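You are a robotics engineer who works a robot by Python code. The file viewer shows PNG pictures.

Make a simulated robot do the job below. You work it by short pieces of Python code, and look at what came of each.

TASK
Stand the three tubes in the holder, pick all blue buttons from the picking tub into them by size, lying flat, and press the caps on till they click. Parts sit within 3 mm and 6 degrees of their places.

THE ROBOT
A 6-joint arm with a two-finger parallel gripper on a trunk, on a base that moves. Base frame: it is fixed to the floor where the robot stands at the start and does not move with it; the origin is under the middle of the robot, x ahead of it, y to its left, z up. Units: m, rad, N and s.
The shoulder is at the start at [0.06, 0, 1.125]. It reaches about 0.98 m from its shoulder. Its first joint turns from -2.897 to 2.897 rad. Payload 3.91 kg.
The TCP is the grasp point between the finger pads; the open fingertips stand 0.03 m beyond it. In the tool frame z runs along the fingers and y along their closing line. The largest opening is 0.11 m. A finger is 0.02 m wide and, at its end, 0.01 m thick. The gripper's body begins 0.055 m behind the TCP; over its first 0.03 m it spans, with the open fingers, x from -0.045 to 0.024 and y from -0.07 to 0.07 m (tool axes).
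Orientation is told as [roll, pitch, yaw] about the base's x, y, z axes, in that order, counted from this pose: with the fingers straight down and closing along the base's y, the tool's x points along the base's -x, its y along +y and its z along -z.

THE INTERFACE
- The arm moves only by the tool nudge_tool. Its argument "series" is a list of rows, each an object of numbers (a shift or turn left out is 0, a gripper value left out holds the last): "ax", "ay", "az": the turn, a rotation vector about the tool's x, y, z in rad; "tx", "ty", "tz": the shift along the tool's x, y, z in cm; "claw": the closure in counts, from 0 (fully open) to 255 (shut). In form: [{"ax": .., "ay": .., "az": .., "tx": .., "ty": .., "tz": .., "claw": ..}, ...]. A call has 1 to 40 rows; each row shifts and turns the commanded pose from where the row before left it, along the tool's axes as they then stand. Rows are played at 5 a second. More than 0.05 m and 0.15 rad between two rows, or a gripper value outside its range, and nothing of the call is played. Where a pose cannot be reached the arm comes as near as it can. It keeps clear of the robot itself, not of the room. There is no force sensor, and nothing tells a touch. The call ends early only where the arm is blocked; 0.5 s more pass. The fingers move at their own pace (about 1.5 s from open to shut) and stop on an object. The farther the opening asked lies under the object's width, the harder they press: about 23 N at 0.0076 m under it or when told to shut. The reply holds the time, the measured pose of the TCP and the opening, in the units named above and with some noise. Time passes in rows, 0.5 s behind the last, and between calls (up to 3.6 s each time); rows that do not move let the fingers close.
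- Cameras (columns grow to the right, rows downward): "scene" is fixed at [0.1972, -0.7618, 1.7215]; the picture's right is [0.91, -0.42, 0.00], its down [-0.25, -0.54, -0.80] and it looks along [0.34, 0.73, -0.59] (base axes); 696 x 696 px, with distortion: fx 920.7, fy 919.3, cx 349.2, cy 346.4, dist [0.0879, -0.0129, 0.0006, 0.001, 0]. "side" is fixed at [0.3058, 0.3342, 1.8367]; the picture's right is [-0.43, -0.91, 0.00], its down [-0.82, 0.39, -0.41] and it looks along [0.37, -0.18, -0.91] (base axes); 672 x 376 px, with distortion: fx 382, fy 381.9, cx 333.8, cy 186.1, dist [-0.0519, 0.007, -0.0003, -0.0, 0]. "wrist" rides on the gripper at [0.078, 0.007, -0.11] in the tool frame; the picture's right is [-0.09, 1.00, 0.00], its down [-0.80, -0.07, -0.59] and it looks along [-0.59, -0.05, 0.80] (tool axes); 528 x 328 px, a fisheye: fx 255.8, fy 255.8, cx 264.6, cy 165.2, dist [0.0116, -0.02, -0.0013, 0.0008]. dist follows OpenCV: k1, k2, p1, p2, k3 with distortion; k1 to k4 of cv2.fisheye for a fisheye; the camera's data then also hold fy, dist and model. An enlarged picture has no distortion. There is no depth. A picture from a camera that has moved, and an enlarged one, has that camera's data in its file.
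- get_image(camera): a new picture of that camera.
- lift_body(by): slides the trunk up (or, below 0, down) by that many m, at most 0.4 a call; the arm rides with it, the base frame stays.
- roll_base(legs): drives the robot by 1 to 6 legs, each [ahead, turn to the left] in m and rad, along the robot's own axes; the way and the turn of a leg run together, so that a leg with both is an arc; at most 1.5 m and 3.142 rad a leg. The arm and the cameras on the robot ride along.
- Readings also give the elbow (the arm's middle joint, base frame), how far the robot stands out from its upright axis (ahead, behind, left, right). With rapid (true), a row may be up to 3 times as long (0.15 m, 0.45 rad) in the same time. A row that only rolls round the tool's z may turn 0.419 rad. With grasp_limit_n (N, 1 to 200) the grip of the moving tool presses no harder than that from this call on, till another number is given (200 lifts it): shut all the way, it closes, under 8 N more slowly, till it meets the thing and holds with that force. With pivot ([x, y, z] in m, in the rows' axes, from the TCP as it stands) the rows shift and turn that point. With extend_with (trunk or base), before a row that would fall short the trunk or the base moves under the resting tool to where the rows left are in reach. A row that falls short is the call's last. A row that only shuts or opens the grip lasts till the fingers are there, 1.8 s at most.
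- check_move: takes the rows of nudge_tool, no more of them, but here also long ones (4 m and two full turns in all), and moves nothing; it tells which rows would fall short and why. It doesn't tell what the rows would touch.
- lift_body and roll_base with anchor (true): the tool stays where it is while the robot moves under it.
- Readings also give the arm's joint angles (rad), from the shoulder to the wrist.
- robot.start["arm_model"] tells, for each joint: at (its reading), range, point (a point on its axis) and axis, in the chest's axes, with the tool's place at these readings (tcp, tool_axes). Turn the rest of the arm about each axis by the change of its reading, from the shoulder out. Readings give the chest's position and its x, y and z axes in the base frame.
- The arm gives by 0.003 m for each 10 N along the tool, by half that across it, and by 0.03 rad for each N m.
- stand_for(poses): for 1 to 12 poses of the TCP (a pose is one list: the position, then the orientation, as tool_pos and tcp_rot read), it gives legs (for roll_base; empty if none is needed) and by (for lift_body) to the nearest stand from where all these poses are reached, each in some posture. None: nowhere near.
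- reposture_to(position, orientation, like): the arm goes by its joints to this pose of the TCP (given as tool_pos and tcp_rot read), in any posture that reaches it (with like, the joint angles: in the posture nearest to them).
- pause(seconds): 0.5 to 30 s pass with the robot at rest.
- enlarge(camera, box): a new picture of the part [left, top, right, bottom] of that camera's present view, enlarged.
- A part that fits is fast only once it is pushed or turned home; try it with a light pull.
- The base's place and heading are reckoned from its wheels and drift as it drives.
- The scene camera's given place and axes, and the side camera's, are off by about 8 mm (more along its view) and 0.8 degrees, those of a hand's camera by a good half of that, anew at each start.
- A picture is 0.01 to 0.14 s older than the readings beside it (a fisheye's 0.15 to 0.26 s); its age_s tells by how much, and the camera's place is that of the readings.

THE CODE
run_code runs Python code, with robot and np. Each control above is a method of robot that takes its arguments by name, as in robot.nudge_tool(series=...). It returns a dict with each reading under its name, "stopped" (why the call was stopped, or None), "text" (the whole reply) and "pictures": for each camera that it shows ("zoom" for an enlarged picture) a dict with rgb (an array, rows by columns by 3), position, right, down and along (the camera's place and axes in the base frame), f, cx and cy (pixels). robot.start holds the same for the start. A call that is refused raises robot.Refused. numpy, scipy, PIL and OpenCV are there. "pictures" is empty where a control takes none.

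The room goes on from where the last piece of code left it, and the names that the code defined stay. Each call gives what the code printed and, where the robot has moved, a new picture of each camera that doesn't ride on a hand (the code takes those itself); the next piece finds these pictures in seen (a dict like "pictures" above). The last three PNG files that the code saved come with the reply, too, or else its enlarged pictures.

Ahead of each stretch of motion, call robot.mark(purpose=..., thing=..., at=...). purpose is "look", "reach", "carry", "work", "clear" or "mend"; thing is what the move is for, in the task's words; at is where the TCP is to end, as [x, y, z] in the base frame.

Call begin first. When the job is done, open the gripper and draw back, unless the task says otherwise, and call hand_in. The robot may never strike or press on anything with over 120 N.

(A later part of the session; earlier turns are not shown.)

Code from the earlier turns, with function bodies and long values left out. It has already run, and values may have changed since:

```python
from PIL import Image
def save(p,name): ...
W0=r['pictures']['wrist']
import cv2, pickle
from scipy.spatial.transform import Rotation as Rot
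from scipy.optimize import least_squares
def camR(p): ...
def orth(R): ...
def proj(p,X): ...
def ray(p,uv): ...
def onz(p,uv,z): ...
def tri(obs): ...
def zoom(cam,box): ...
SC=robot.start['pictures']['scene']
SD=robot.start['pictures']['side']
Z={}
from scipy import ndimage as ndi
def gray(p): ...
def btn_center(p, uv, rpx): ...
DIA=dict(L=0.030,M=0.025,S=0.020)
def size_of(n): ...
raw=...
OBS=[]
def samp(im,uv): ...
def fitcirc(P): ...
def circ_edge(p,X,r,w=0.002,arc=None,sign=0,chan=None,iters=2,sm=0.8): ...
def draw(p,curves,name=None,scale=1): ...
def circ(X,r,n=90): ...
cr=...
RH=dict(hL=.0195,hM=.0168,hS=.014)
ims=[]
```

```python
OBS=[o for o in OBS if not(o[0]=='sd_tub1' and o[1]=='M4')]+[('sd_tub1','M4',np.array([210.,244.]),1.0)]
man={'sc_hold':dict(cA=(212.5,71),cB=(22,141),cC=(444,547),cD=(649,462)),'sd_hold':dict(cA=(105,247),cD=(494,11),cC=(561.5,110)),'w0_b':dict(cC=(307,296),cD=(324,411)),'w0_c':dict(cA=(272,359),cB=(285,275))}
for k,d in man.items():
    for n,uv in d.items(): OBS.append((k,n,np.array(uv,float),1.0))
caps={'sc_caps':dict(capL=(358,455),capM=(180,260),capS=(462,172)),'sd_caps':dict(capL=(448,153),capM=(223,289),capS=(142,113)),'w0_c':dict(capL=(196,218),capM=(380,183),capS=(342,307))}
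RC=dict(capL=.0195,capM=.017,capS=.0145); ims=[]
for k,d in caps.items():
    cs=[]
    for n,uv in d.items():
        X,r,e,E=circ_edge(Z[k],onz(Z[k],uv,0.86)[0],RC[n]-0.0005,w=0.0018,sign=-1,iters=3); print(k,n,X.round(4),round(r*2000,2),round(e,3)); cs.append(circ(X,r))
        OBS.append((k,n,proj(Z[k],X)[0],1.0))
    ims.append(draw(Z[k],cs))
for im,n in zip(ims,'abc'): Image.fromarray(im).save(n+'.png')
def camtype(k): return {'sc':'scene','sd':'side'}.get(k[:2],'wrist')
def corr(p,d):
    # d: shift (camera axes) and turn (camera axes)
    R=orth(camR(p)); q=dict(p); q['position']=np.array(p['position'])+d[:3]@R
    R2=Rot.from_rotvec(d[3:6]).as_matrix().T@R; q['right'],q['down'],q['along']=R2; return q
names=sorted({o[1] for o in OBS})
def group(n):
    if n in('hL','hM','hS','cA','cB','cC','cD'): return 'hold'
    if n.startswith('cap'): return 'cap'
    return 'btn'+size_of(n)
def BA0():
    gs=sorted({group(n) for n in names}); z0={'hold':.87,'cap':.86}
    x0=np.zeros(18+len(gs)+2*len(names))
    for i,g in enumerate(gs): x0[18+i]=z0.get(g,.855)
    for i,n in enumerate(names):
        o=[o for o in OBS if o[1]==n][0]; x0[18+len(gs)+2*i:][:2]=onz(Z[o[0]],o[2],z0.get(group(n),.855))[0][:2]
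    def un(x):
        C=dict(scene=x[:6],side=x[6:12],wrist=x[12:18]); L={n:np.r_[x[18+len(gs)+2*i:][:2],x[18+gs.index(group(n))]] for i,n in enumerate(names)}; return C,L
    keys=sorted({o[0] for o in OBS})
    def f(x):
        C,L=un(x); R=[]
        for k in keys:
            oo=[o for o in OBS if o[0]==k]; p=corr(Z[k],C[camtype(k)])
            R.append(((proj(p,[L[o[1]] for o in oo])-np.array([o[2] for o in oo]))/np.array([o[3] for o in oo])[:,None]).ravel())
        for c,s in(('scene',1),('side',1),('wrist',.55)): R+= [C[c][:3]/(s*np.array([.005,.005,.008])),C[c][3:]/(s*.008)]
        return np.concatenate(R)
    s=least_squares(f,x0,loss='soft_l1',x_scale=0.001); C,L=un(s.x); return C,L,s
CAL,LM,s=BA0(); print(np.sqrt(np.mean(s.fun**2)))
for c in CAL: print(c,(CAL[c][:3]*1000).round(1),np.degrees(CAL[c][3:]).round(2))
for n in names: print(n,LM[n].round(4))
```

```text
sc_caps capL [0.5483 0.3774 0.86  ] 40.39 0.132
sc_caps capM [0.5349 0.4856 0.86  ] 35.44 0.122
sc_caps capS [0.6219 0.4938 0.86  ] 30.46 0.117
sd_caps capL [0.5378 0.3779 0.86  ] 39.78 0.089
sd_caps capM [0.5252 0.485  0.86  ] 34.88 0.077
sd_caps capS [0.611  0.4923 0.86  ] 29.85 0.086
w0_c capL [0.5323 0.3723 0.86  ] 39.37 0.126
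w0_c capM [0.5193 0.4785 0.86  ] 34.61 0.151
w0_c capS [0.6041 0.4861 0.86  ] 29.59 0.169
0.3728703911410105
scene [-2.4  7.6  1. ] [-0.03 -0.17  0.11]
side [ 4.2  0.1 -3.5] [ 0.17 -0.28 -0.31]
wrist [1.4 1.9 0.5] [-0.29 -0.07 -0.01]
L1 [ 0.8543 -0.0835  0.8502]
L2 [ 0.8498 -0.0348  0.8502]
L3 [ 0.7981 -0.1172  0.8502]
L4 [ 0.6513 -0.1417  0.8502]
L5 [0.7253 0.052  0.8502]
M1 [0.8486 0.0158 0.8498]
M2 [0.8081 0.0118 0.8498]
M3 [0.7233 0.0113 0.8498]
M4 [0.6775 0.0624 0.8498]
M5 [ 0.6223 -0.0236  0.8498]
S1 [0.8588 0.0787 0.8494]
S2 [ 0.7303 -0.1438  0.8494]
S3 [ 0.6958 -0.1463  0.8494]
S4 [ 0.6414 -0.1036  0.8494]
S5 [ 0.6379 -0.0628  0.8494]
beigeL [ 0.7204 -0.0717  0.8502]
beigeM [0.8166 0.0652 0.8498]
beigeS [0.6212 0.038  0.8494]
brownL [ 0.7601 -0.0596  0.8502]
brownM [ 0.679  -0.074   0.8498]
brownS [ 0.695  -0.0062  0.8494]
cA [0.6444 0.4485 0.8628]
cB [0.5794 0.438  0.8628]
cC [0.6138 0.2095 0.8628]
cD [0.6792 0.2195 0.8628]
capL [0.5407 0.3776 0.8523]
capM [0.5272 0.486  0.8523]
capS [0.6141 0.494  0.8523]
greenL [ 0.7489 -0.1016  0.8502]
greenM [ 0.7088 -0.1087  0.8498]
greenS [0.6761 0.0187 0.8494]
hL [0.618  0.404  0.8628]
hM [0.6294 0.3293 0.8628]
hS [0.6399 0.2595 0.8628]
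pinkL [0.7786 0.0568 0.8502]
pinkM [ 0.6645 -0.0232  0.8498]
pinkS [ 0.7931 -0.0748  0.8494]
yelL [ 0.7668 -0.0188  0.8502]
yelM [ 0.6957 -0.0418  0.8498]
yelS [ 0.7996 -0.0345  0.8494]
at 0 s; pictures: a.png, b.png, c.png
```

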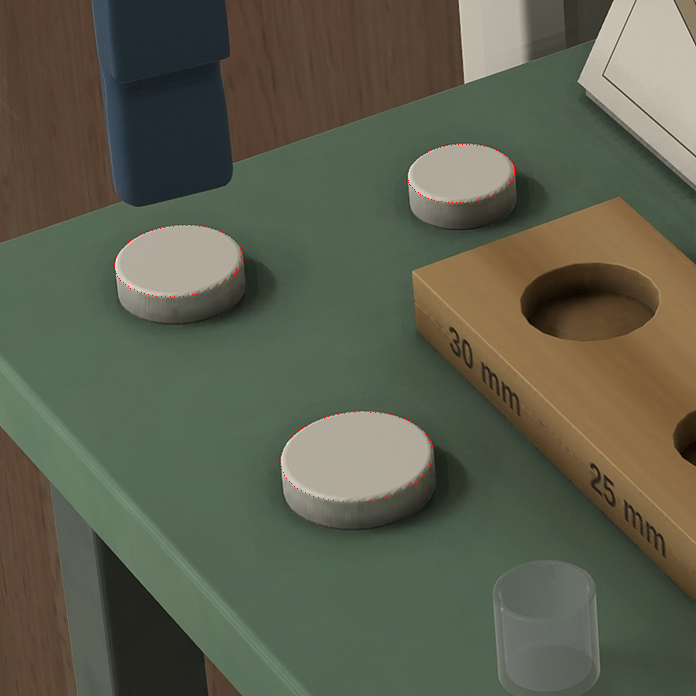

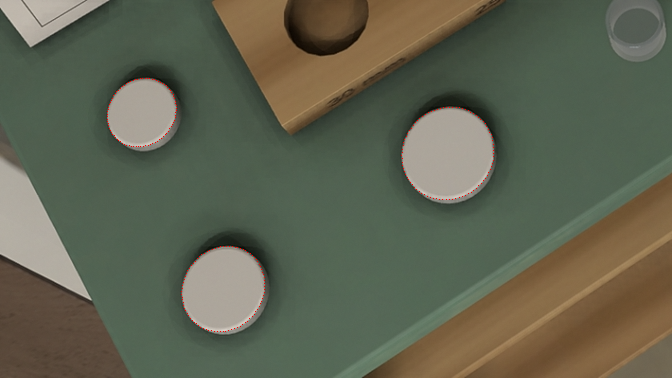

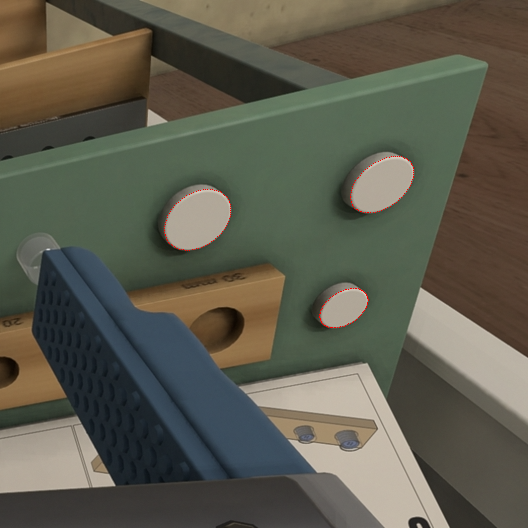

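```python
def C_(k): return corr(Z[k],CAL[camtype(k)])
SCc=corr(SC,CAL['scene']); SDc=corr(SD,CAL['side'])
# table height from the holder's vertical corner
def zvert(p,xy,uv):
    d=ray(p,uv)[0]; o=np.array(p['position']); t=((np.array(xy)-o[:2])@d[:2])/(d[:2]@d[:2]); return o[2]+t*d[2]
print('holder foot',zvert(C_('sc_hold'),LM['cC'][:2],(445,604)),zvert(C_('sc_hold'),LM['cD'][:2],(648,518)), 'seam',zvert(C_('sc_hold'),LM['cC'][:2],(444,577)))
for n,o in dict(Ltop=[('sc_tubes',(185,373)),('sd_tubes',(436,174)),('w0_b',(127,243))],Lbot=[('sc_tubes',(186,478)),('sd_tubes',(433,188)),('w0_b',(128,207))],
  Mtop=[('sc_tubes',(506,287)),('sd_tubes',(370,44)),('w0_b',(135,396))],Mbot=[('sc_tubes',(504,381)),('sd_tubes',(369,59)),('w0_b',(134,361))],
  Stop=[('sc_hold',(144,438)),('sd_hold',(481,261))],Sbot=[('sc_hold',(149,513)),('sd_hold',(480,275))]).items():
    X,res=tri([(C_(k),uv) for k,uv in o]); print(n,X.round(4),np.round(res,4))
for n,a,b in [('cardBL',(281,279),(209,257)),('cardBR',(429,405),(341,177)),('cardTL',(353,118),(145,171)),('cardTR',(528,220),(308,84)),('tableFL',(171,310),(235,329)),('tubNL',(356,447),(378,210)),('tubFR',(643,465),(388,99)),('laundryFar',(696,478),(392,80))]:
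    X,res=tri([(SCc,a),(SDc,b)]); print(n,X.round(3),np.round(res,4))
print('table FR',onz(SCc,(440,601),0.8405))
W0c=corr(W0,CAL['wrist'])
print('leg foot wrist',onz(W0c,(368/2,13/2),0),onz(SDc,(453,301),0), onz(SCc,(238,636),0), onz(SDc,(283,333),0))
print('laundry corners',onz(SDc,[(626,197),(580,245),(392,80),(462,44)],0.85))
save(zoom('side',[330,190,672,376]),'a.png'); save(zoom('wrist',[0,0,260,170]),'b.png'); save(zoom('scene',[0,300,400,696]),'c.png')
```

```text
holder foot 0.8435096152594715 0.843519186052244 seam 0.8528141395687423
Ltop [0.5717 0.1296 0.8749] [0.0007 0.0011 0.0005]
Lbot [0.5722 0.1297 0.8427] [0.0003 0.0015 0.0014]
Mtop [0.6545 0.1286 0.8721] [0.0005 0.0009 0.0005]
Mbot [0.6553 0.1284 0.8432] [0.0005 0.0012 0.001 ]
Stop [0.5564 0.2796 0.8697] [0.0001 0.0001]
Sbot [0.5571 0.2815 0.8422] [0.0001 0.0001]
cardBL [0.664 0.53  0.848] [0.0011 0.0011]
cardBR [0.729 0.114 0.853] [0.0007 0.0007]
cardTL [0.812 0.55  1.11 ] [0.0009 0.0009]
cardTR [0.878 0.136 1.109] [0.0003 0.0003]
tableFL [0.465 0.528 0.842] [0.0014 0.0014]
tubNL [0.59  0.067 0.864] [0.0013 0.0013]
tubFR [ 0.905 -0.13   0.874] [0.0012 0.0012]
laundryFar [ 0.958 -0.175  0.874] [0.0053 0.0053]
table FR [[ 0.57642895 -0.1854696   0.8405    ]]
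leg foot wrist [[ 0.30244658 -0.27186673  0.        ]] [[ 0.29336959 -0.27627172  0.        ]] [[0.49971403 0.47807221 0.        ]] [[0.49768431 0.49940986 0.        ]]
laundry corners [[ 0.32735159 -0.6081828   0.85      ]
 [ 0.27338237 -0.38891559  0.85      ]
 [ 0.98081965 -0.18964332  0.85      ]
 [ 1.01995164 -0.48890386  0.85      ]]
at 0 s; pictures: a.png, b.png, c.png
```

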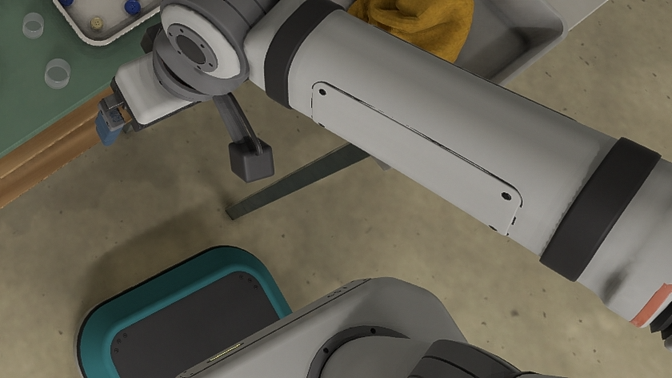

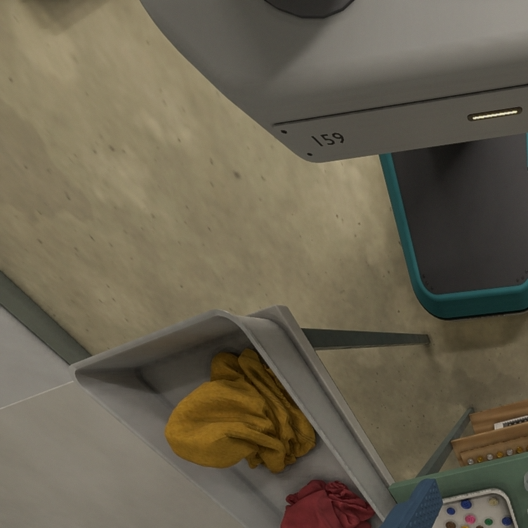

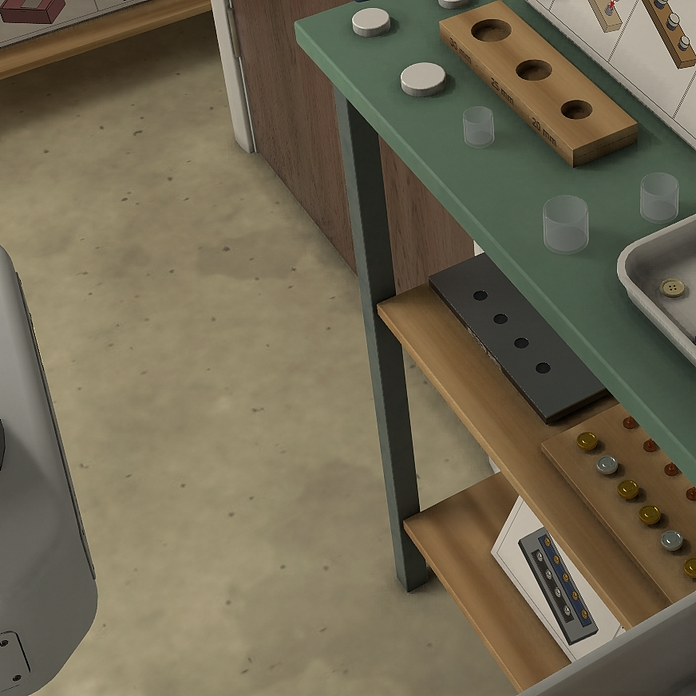

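```python
Z['sc_hand0']=zoom('scene',[70,10,370,310]); save(Z['sc_hand0'],'a.png')
Z['sc_fing0']=zoom('scene',[135,190,251,306]); save(Z['sc_fing0'],'b.png')
Z['sd_hand0']=zoom('side',[350,150,530,290]); save(Z['sd_hand0'],'c.png')
Z['sd_tuball']=zoom('side',[290,90,500,220]); Z['sc_tuball']=zoom('scene',[345,320,655,630])
```

```text
at 0 s; pictures: a.png, b.png, c.png
```

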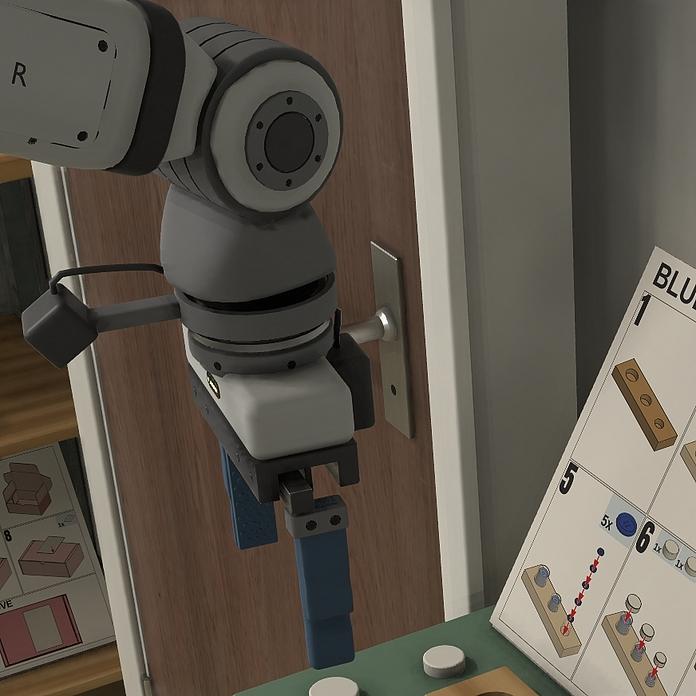

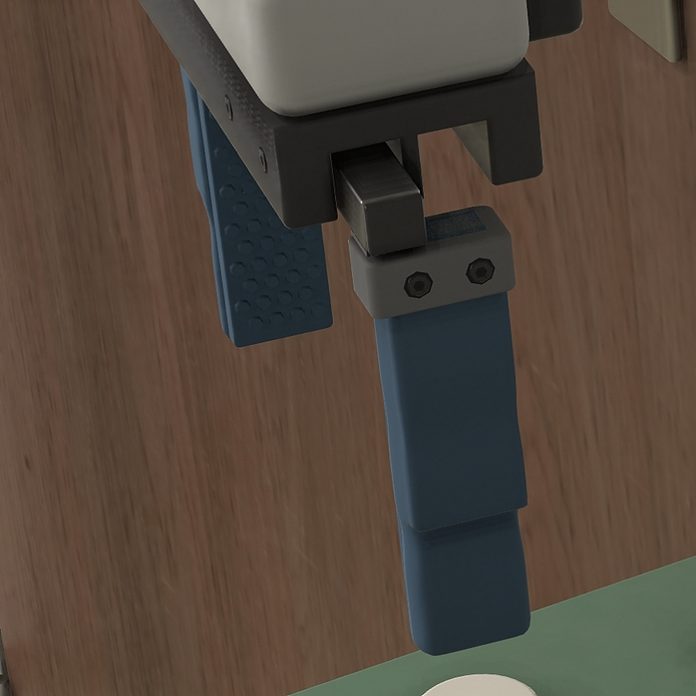

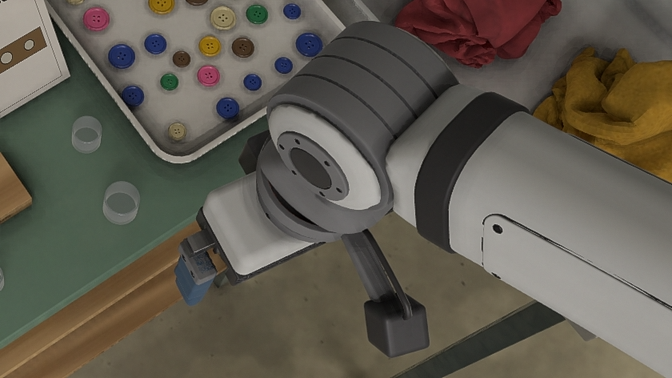

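```python
R0=np.diag([-1.,1,-1])
def Rtool(rpy): return Rot.from_euler('xyz',rpy).as_matrix()@R0
def seg(a,b,n=60): return np.linspace(np.array(a,float),np.array(b,float),n)
def box(x0,x1,y0,y1,z0,z1):
    L=[]
    for y in(y0,y1):
        for z in(z0,z1): L.append(seg((x0,y,z),(x1,y,z)))
    for x in(x0,x1):
        for z in(z0,z1): L.append(seg((x,y0,z),(x,y1,z)))
        for y in(y0,y1): L.append(seg((x,y,z0),(x,y,z1)))
    return np.vstack(L)
def fingers(gap): return np.vstack([box(-.01,.01,gap/2,gap/2+.01,0,.03),box(-.01,.01,-gap/2-.01,-gap/2,0,.03)])
CAMT=np.array([.078,.007,-.11])
Rt0=Rtool(robot.start['tcp_rot']); 
print('cam in tool',(orth(camR(W0))@Rt0).round(4))
P0=W0['position']-Rt0@CAMT; print('tcp from cam',P0)
F=fingers(.11)@Rt0.T+P0
draw(C_('sc_fing0'),[F],'a.png')
Z['w0_f']=zoom('wrist',[80,80,450,240]); draw(C_('w0_f'),[F],'b.png',scale=2)
print('wrist cap right',onz(C_('sc_hand0'),(289,141),P0[2]+.205),'left',onz(C_('sd_hand0'),(310,166),P0[2]+.205))
print('wrist radius top',zvert(C_('sc_hand0'),onz(C_('sc_hand0'),(289,141),P0[2]+.205)[0][:2],(289,60))-P0[2]-.205)
def ortho(p,z,x0,x1,y0,y1,res=0.0005):
    xs=np.arange(x1,x0,-res); ys=np.arange(y1,y0,-res); Y,X=np.meshgrid(ys,xs)
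    uv=proj(p,np.c_[X.ravel(),Y.ravel(),np.full(X.size,z)]).astype(np.float32).reshape(*X.shape,2)
    return cv2.remap(np.asarray(p['rgb']).astype(np.uint8),uv[...,0],uv[...,1],cv2.INTER_CUBIC)
a=ortho(C_('sd_tuball'),0.868,.56,.94,-.22,.14,.0006); b=ortho(C_('sc_tuball'),0.868,.56,.94,-.22,.14,.0006)
Image.fromarray(np.hstack([a,b])).save('c.png')
```

```text
cam in tool [[-8.450e-02  9.964e-01 -5.000e-04]
 [-8.024e-01 -6.830e-02 -5.929e-01]
 [-5.908e-01 -4.970e-02  8.053e-01]]
tcp from cam [0.4117958  0.11614379 1.19907805]
wrist cap right [[0.42362685 0.07457685 1.40407805]] left [[0.40183923 0.15493831 1.40407805]]
wrist radius top 0.03264795177186905
at 0 s; pictures: a.png, b.png, c.png
```

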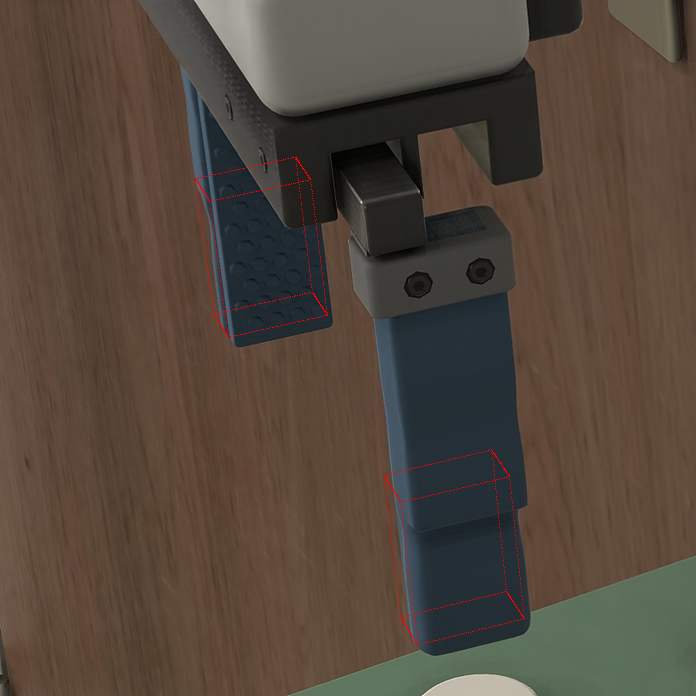

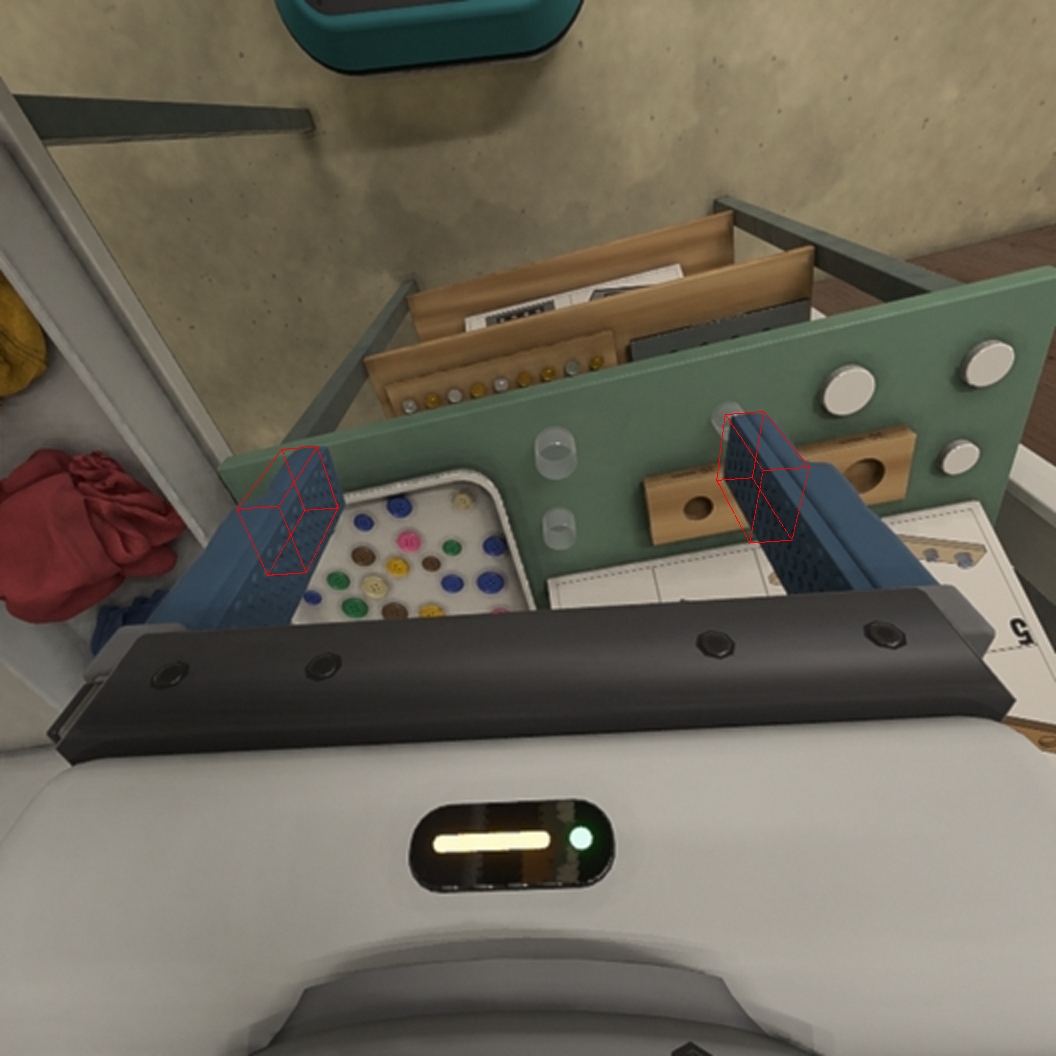

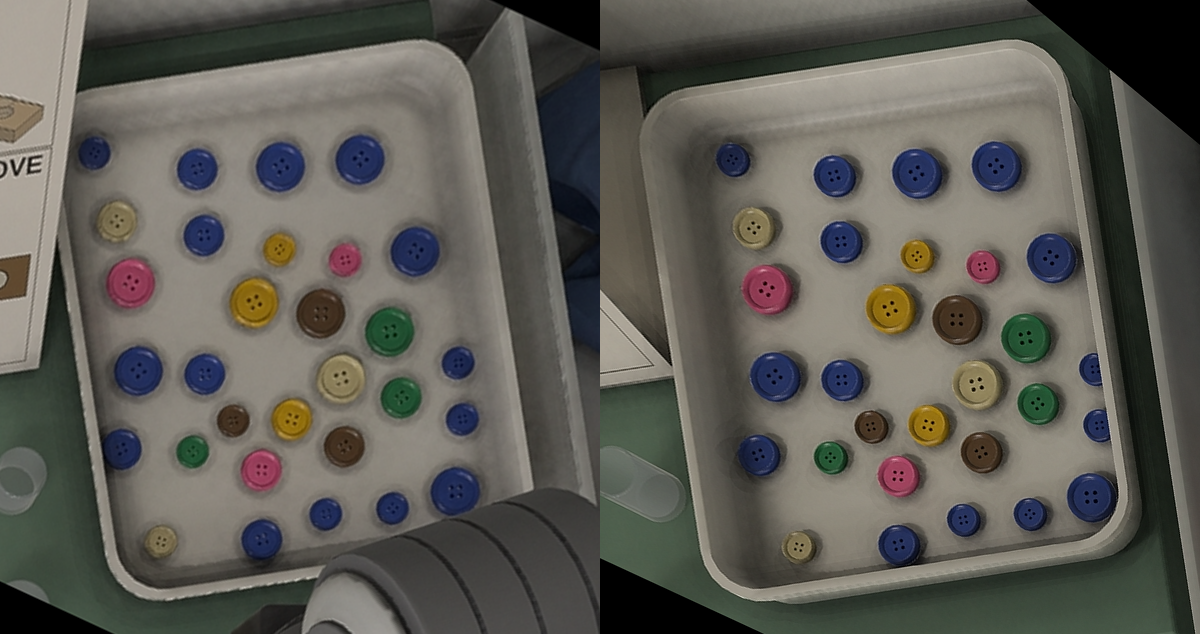

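```python
A_T=np.radians(8.56); UV=np.array([[np.cos(A_T),np.sin(A_T)],[-np.sin(A_T),np.cos(A_T)]])
TUB=dict(u0=.5796+.008,u1=.8907-.008,v0=-.2711+.008,v1=-.0131-.008,rc=.022)
BTN=[n for n in LM if group(n).startswith('btn')]
def wall_d(P):
    q=P@UV.T; c=np.array([(TUB['u0']+TUB['u1'])/2,(TUB['v0']+TUB['v1'])/2]); h=np.array([(TUB['u1']-TUB['u0'])/2,(TUB['v1']-TUB['v0'])/2])-TUB['rc']
    d=np.abs(q-c)-h; return -(np.linalg.norm(np.maximum(d,0),axis=1)+np.minimum(d.max(1),0)-TUB['rc'])
def foot(c,yaw,g):
    xs,ys=np.meshgrid(np.linspace(-.0105,.0105,11),np.r_[np.linspace(g/2,g/2+.0105,6),-np.linspace(g/2,g/2+.0105,6)])
    R=np.array([[np.cos(yaw),-np.sin(yaw)],[np.sin(yaw),np.cos(yaw)]]); return np.c_[xs.ravel(),ys.ravel()]@R.T+c
def clear(n,yaw,gone,extra=.007):
    P=foot(LM[n][:2],yaw,DIA[n[0]]+extra); w=wall_d(P).min()
    b=min(np.linalg.norm(P-LM[m][:2],axis=1).min()-DIA[size_of(m)]/2 for m in BTN if m!=n and m not in gone)
    return w,b
order=['L5','L2','L1','L3','L4','M4','M3','M5','M2','M1','S5','S4','S3','S2','S1']
yaws=np.arange(-90,100,10)
print('   ',' '.join('%3d'%y for y in yaws))
for i,n in enumerate(order):
    print(n,' ',' '.join('%3d'%round(1000*min(clear(n,np.radians(y),order[:i]))) for y in yaws), (UV@LM[n][:2]).round(3))
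poses=[[*LM[n][:2],0.876,0,0,y] for n,y in(('L1',0.15),('S1',1.72),('L3',1.2),('L4',.8),('S2',1.72))]+[[.527,.486,.875,0,0,.15],[.614,.494,.875,0,0,.15],[.572,.13,.885,0,0,.15],[.618,.404,.93,0,0,.15]]
print(robot.stand_for(poses=[[float(a) for a in p] for p in poses])['text'])
print('base corners',onz(C_('w0_f'),[(160,34),(270,28),(138,0),(291,0)],0.08))
```

```text
-90 -80 -70 -60 -50 -40 -30 -20 -10   0  10  20  30  40  50  60  70  80  90
L5     6   6   7   8   7   2  -2  -2  -1  -1  -2  -2   0   5   6   6   7   7   6 [ 0.725 -0.056]
L2    11  10   9  11  14  10   6   3   3   5   5   3   3   6  10  11   9  11  11 [ 0.835 -0.161]
L1    20  20  20  20  20  20  20  23  23  23  24  23  23  23  22  21  20  20  20 [ 0.832 -0.21 ]
L3     6   6   9   8   4   1  -1  -2  -2  -2  -1  -2  -2  -2   0   2   5   7   6 [ 0.772 -0.235]
L4     5   4   4   3   1  -1  -3  -5  -5  -4  -3  -5  -5  -4  -3   0   3   5   5 [ 0.623 -0.237]
M4     4   7   3  -1  -5  -7  -9 -10 -10 -10  -9 -10 -10 -10  -9  -7  -4   0   4 [ 0.679 -0.039]
M3    -3  -5  -4  -3  -4  -5  -4   0   4   8  11  11   9  10  10   9   6   2  -3 [ 0.717 -0.097]
M5    -3  -2  -4  -4  -4  -3   0   2   5   4   5   6   5   1  -1  -3  -4  -4  -3 [ 0.612 -0.116]
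M2     1   2   0   0   2   6   8   9  11  10   9   9  12  11   6   2   0   0   1 [ 0.801 -0.109]
M1    13  14  13  13  13  14  16  19  21  19  18  18  20  18  16  14  13  13  13 [ 0.841 -0.111]
S5     5   4   5   8   8   9   6   5   6   7   7   6   5   5   4   5   6   6   5 [ 0.621 -0.157]
S4     6   7   6   5   5   6   8  10  12  15  19  16  13  10   8   6   5   5   6 [ 0.619 -0.198]
S3     0   0  -1  -4  -7  -9 -10 -11 -11 -10  -9 -11 -11 -11 -10  -8  -6  -3   0 [ 0.666 -0.248]
S2    -2   1  -3  -6  -9 -12 -13 -14 -14 -13 -12 -13 -14 -14 -13 -11  -8  -5  -2 [ 0.701 -0.251]
S1    -4  -2  -4  -4  -4  -3  -2  -1   0   1   2   2   3   0  -2  -4  -4  -4  -4 [ 0.861 -0.05 ]
legs: [[0.225, 0.0]]
by: 0.0
base corners [[ 0.23648876 -0.21088219  0.08      ]
 [ 0.25322389  0.15449598  0.08      ]
 [ 0.15003339 -0.25504378  0.08      ]
 [ 0.19206407  0.2252526   0.08      ]]
at 0 s; pictures: scene, side
```

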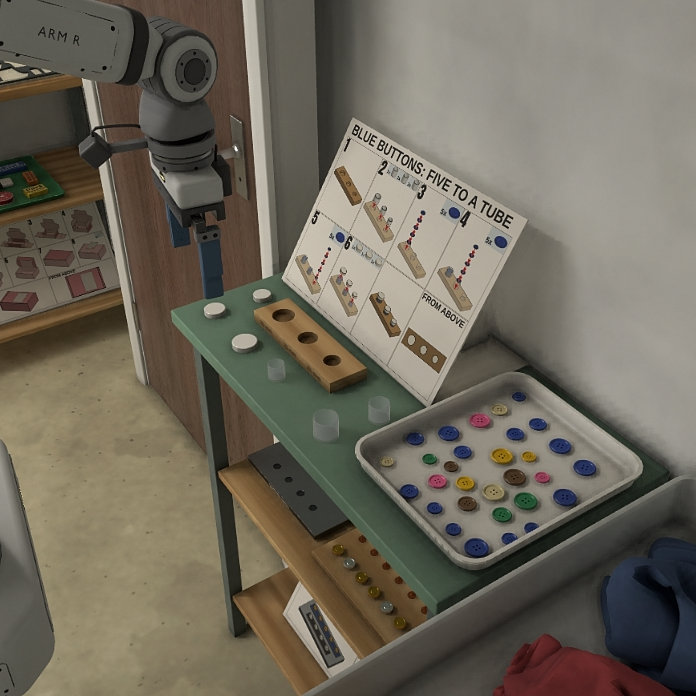

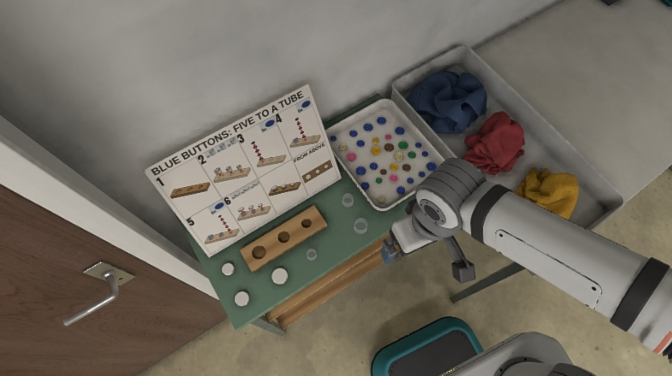

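```python
Z['sd_leg']=zoom('side',[360,270,550,376]); save(Z['sd_leg'],'a.png')
Z['w0_leg']=zoom('wrist',[150,0,290,60]); save(Z['w0_leg'],'b.png')
a=ortho(C_('sd_leg'),0.0,0.0,.5,-.45,.35,.001)
for x in np.arange(0,.51,.1): cv2.line(a,(0,int((0.5-x)*1000)),(800,int((0.5-x)*1000)),(255,0,0),1)
for y in np.arange(-.4,.31,.1): cv2.line(a,(int((.35-y)*1000),0),(int((.35-y)*1000),500),(255,0,0),1)
b=ortho(W0c,0.0,0.0,.7,-.45,.35,.001)
for x in np.arange(0,.71,.1): cv2.line(b,(0,int((0.7-x)*1000)),(800,int((0.7-x)*1000)),(255,0,0),1)
for y in np.arange(-.4,.31,.1): cv2.line(b,(int((.35-y)*1000),0),(int((.35-y)*1000),700),(255,0,0),1)
Image.fromarray(np.vstack([a,b[:500]])).save('c.png')
```

```text
at 0 s; pictures: a.png, b.png, c.png
```

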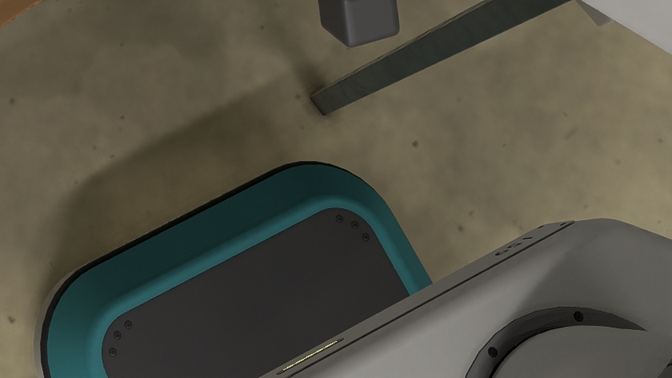

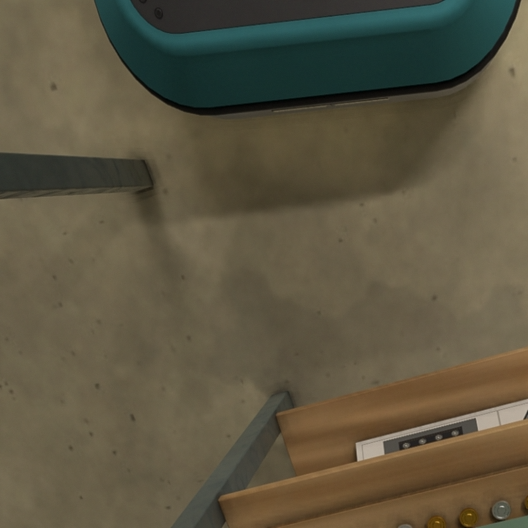

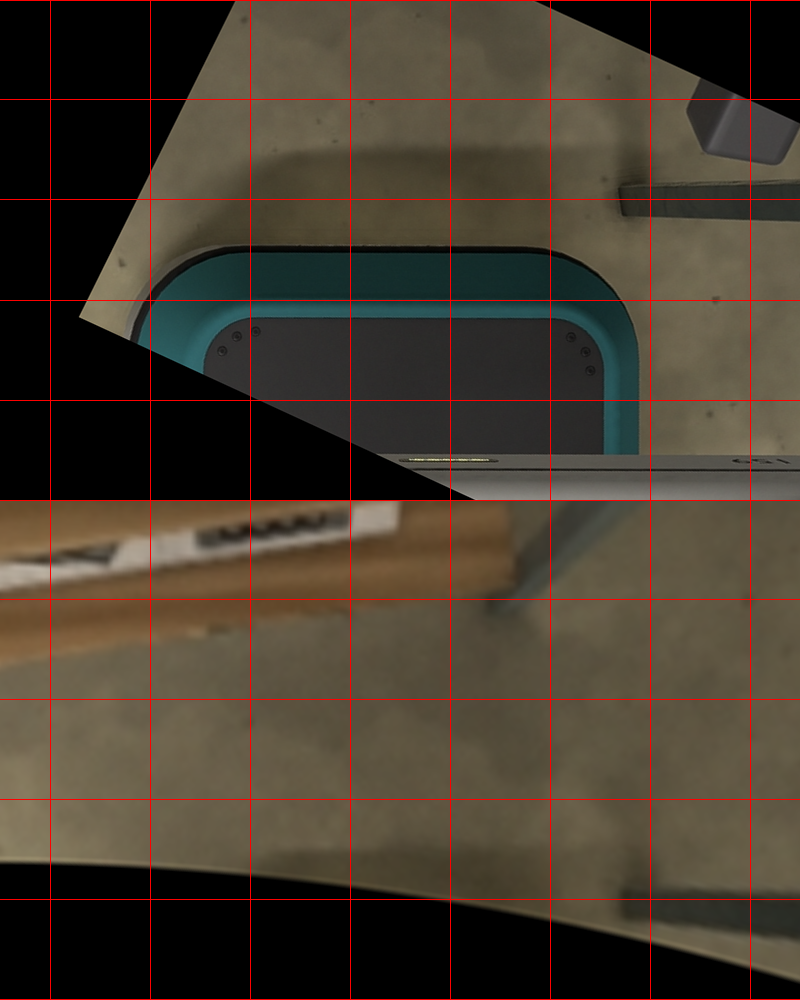

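```python
LOG=[]
def show(r):
    print('t',r['time_s'],'pos',r['tool_pos'],'rot',r['tcp_rot'],'gap',r['finger_gap'],'stopped',r['stopped'])
robot.mark(purpose='reach',thing='small tube',at=[0.517,0.257,1.2])
r=robot.roll_base(legs=[[0.16,0.30]]); print(r['text']); LOG.append(r)
w=robot.get_image(camera='wrist')['pictures']['wrist']; W1=w; print({k:v for k,v in w.items() if k!='rgb'})
Image.fromarray(w['rgb']).resize((1056,656),Image.LANCZOS).save('w.png')
```

```text
time_s: 2.2
tool_pos: [0.5185, 0.2524, 1.1997]
tcp_rot: [0.0, 0.001, 0.313]
finger_gap: 0.1099
joint angles: [-0.321, -0.042, 0.0, 2.049, 0.0, 1.134, 0.321]
elbow: [0.2386, 0.045, 1.5254]
trunk travel left (down, up): [-0.55, 0.06]
robot x, y, heading: [0.16, 0.0157, 0.314]
stands out: [0.464, 0.26, 0.263, 0.263]
chest position: [0.1634, 0.0132, 1.1238]
chest axes: [[0.9517, 0.307, 0.0002], [-0.307, 0.9517, 0.0], [-0.0002, -0.0001, 1.0]]
{'position': array([0.4416, 0.2367, 1.3096]), 'right': array([-2.228e-01,  9.749e-01, -9.000e-04]), 'down': array([0.7841, 0.1797, 0.594 ]), 'along': array([ 0.5793,  0.1316, -0.8045]), 'f': 255.8, 'cx': 264.6, 'cy': 165.2, 'fy': 255.8, 'dist': array([ 0.0116, -0.02  , -0.0013,  0.0008]), 'model': 'fisheye', 'age_s': 0.224}
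at 2 s; pictures: scene, side, w.png
```

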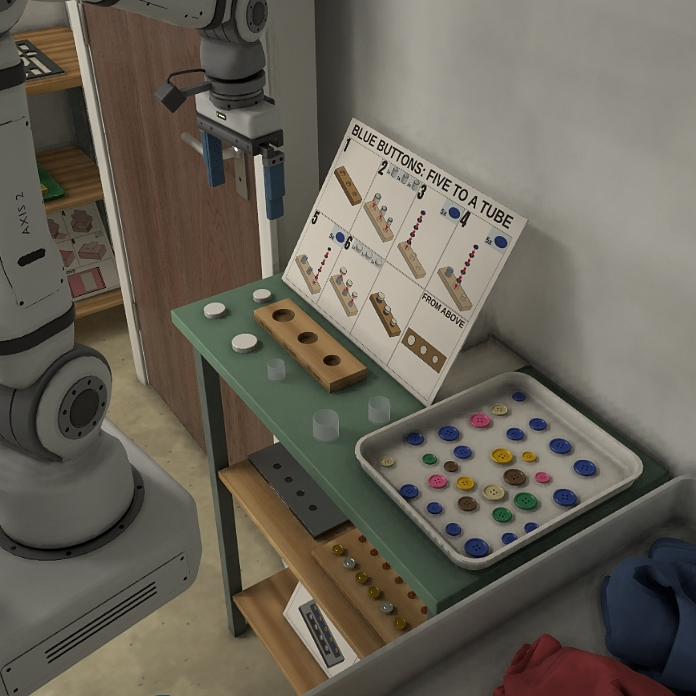

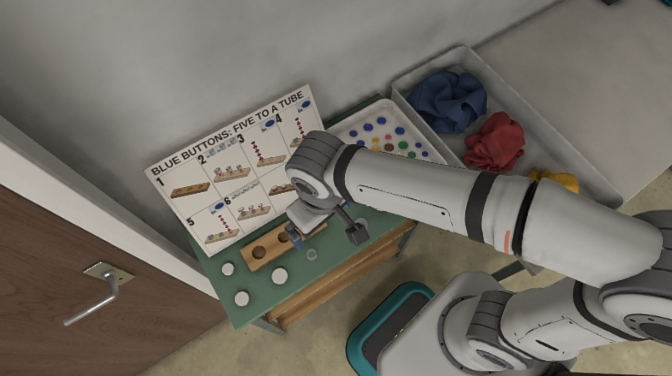

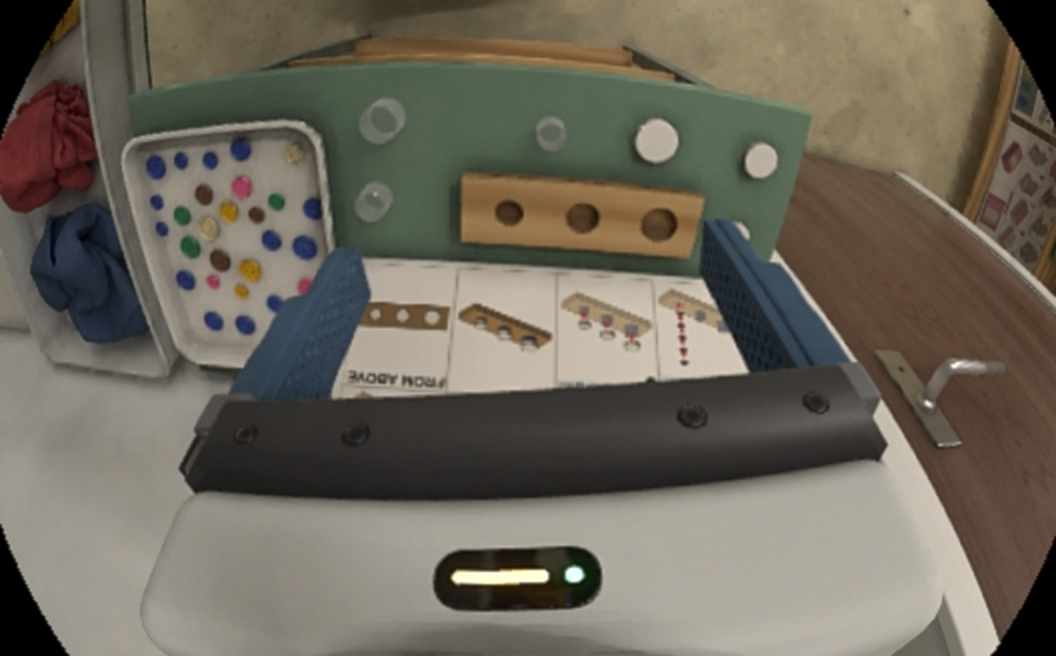

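```python
Z['w1_hold']=zoom('wrist',[225,50,360,140]); Z['w1_tub']=zoom('wrist',[60,60,170,175]); Z['w1_tubes']=zoom('wrist',[160,40,290,120]); Z['w1_caps']=zoom('wrist',[305,45,400,110])
Z['w1_fl']=zoom('wrist',[110,115,200,205]); Z['w1_fr']=zoom('wrist',[340,100,430,190])
Z['sc_fing1']=zoom('scene',[185,110,301,226])
im=np.vstack([np.hstack([Z['w1_hold']['rgb'],Z['w1_tub']['rgb']]),np.hstack([Z['w1_tubes']['rgb'],Z['w1_caps']['rgb']])]); Image.fromarray(im).save('a.png')
Image.fromarray(np.hstack([Z['w1_fl']['rgb'],Z['w1_fr']['rgb']])).save('b.png'); save(Z['sc_fing1'],'c.png')
for k in ('w1_fl','w1_fr','w1_hold','w1_tub'): print(Z[k]['f'],Z[k]['cx'],Z[k]['cy'])
for n in ('hL','hM','hS','cA','cB','cC','cD'): print(n,proj(C_('w1_hold'),LM[n]).round(0))
for n in ('L4','M5','L1','L5'): print(n,proj(C_('w1_tub'),LM[n]).round(0))
```

```text
1193.8 835.5 292.4
1121.8 -341.4 371.7
896.9 150.1 536.4
712.7 803.7 452.9
hL [[380. 348.]]
hM [[240. 338.]]
hS [[108. 329.]]
cA [[437. 407.]]
cB [[469. 294.]]
cC [[ 21. 261.]]
cD [[ 23. 379.]]
L4 [[130. 161.]]
M5 [[326. 157.]]
L1 [[295. 438.]]
L5 [[463. 330.]]
at 2 s; pictures: a.png, b.png, c.png
```

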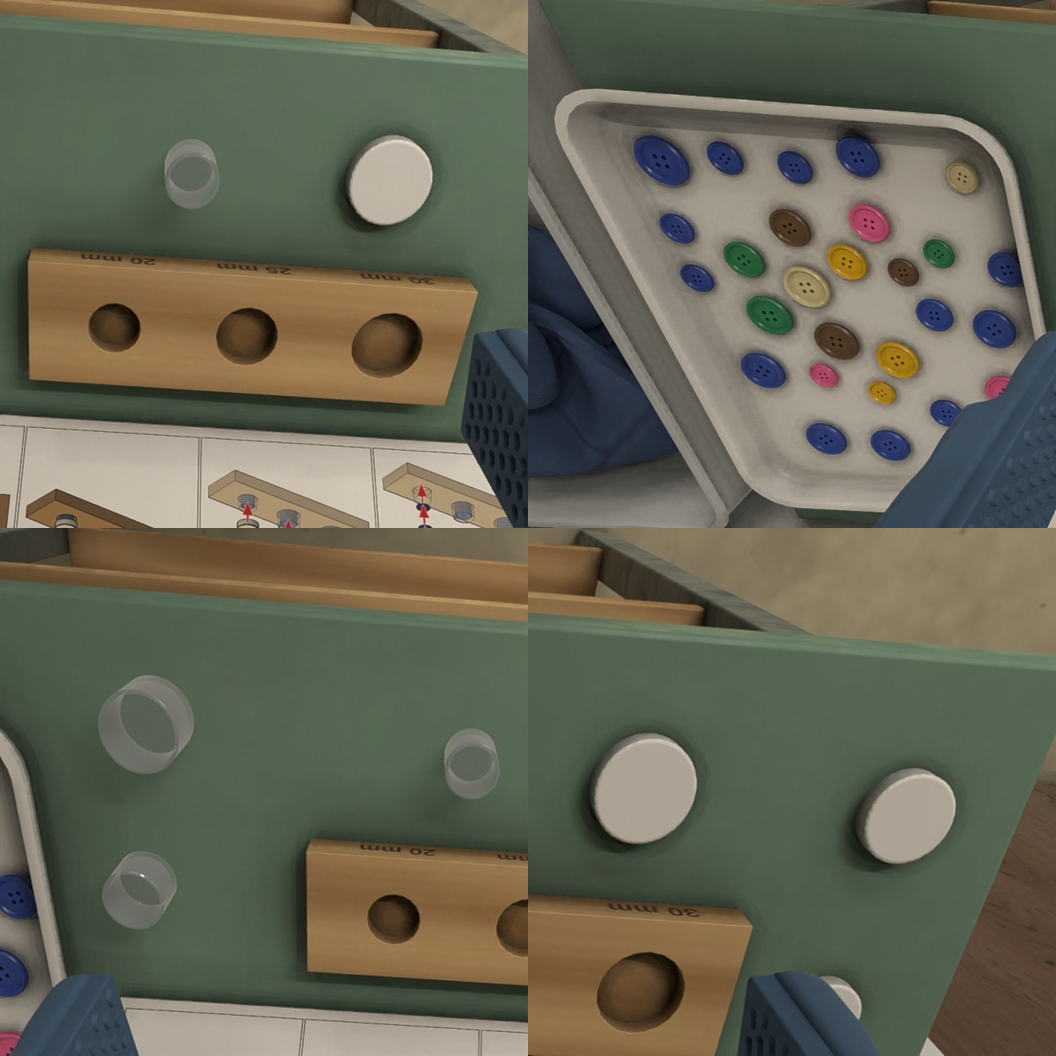

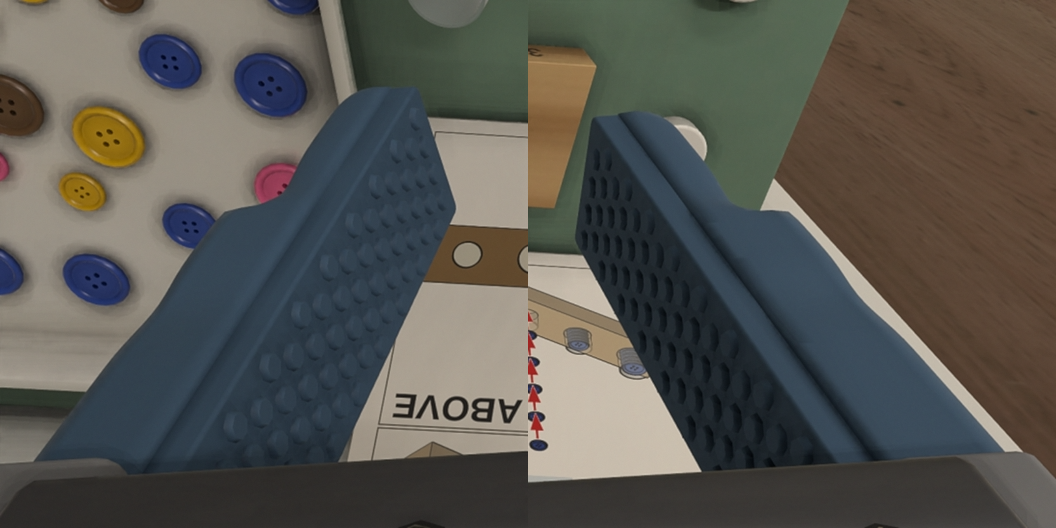

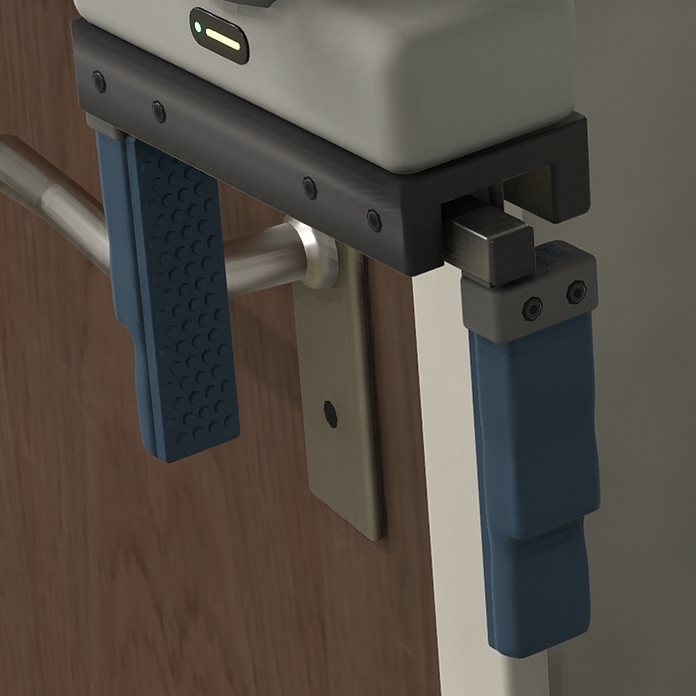

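```python
Z['w1_sl']=zoom('wrist',[105,175,195,265]); Z['w1_sr']=zoom('wrist',[335,165,425,255])
Image.fromarray(np.hstack([Z['w1_sl']['rgb'],Z['w1_sr']['rgb']])).save('a.png')
def crop(k,uv,h=30,s=6):
    im=np.asarray(Z[k]['rgb']).astype(np.uint8); im=np.pad(im,((h,h),(h,h),(0,0))); u,v=int(round(uv[0])),int(round(uv[1]))
    c=im[v:v+2*h+1,u:u+2*h+1]; c=np.clip(c.astype(float)*1.6,0,255).astype(np.uint8); c=cv2.resize(c,None,fx=s,fy=s,interpolation=cv2.INTER_CUBIC)
    x=int((uv[0]-u+h+.5)*s); y=int((uv[1]-v+h+.5)*s); cv2.drawMarker(c,(x,y),(255,0,0),cv2.MARKER_CROSS,12,1); return c
pts=[('w1_fl',(415,88)),('w1_fl',(456,209)),('w1_fr',(65,117)),('w1_fr',(48,237)),('sc_fing0',(237,347)),('sc_fing0',(332,327)),('sc_fing1',(167,464)),('sc_fing1',(240,436))]
cs=[crop(k,uv,20,6) for k,uv in pts]
Image.fromarray(np.vstack([np.hstack(cs[:4]),np.hstack(cs[4:])])).save('b.png')
pts=[('sc_fing1',(98,82)),('sc_fing1',(158,112)),('sc_fing1',(309,188)),('sc_fing1',(374,220)),('sc_fing0',(228,106)),('sc_fing0',(263,159)),('w1_hold',(28,263)),('w1_hold',(477,292))]
cs=[crop(k,uv,20,6) for k,uv in pts]
Image.fromarray(np.vstack([np.hstack(cs[:4]),np.hstack(cs[4:])])).save('c.png')
```

```text
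at 2 s; pictures: a.png, b.png, c.png
```

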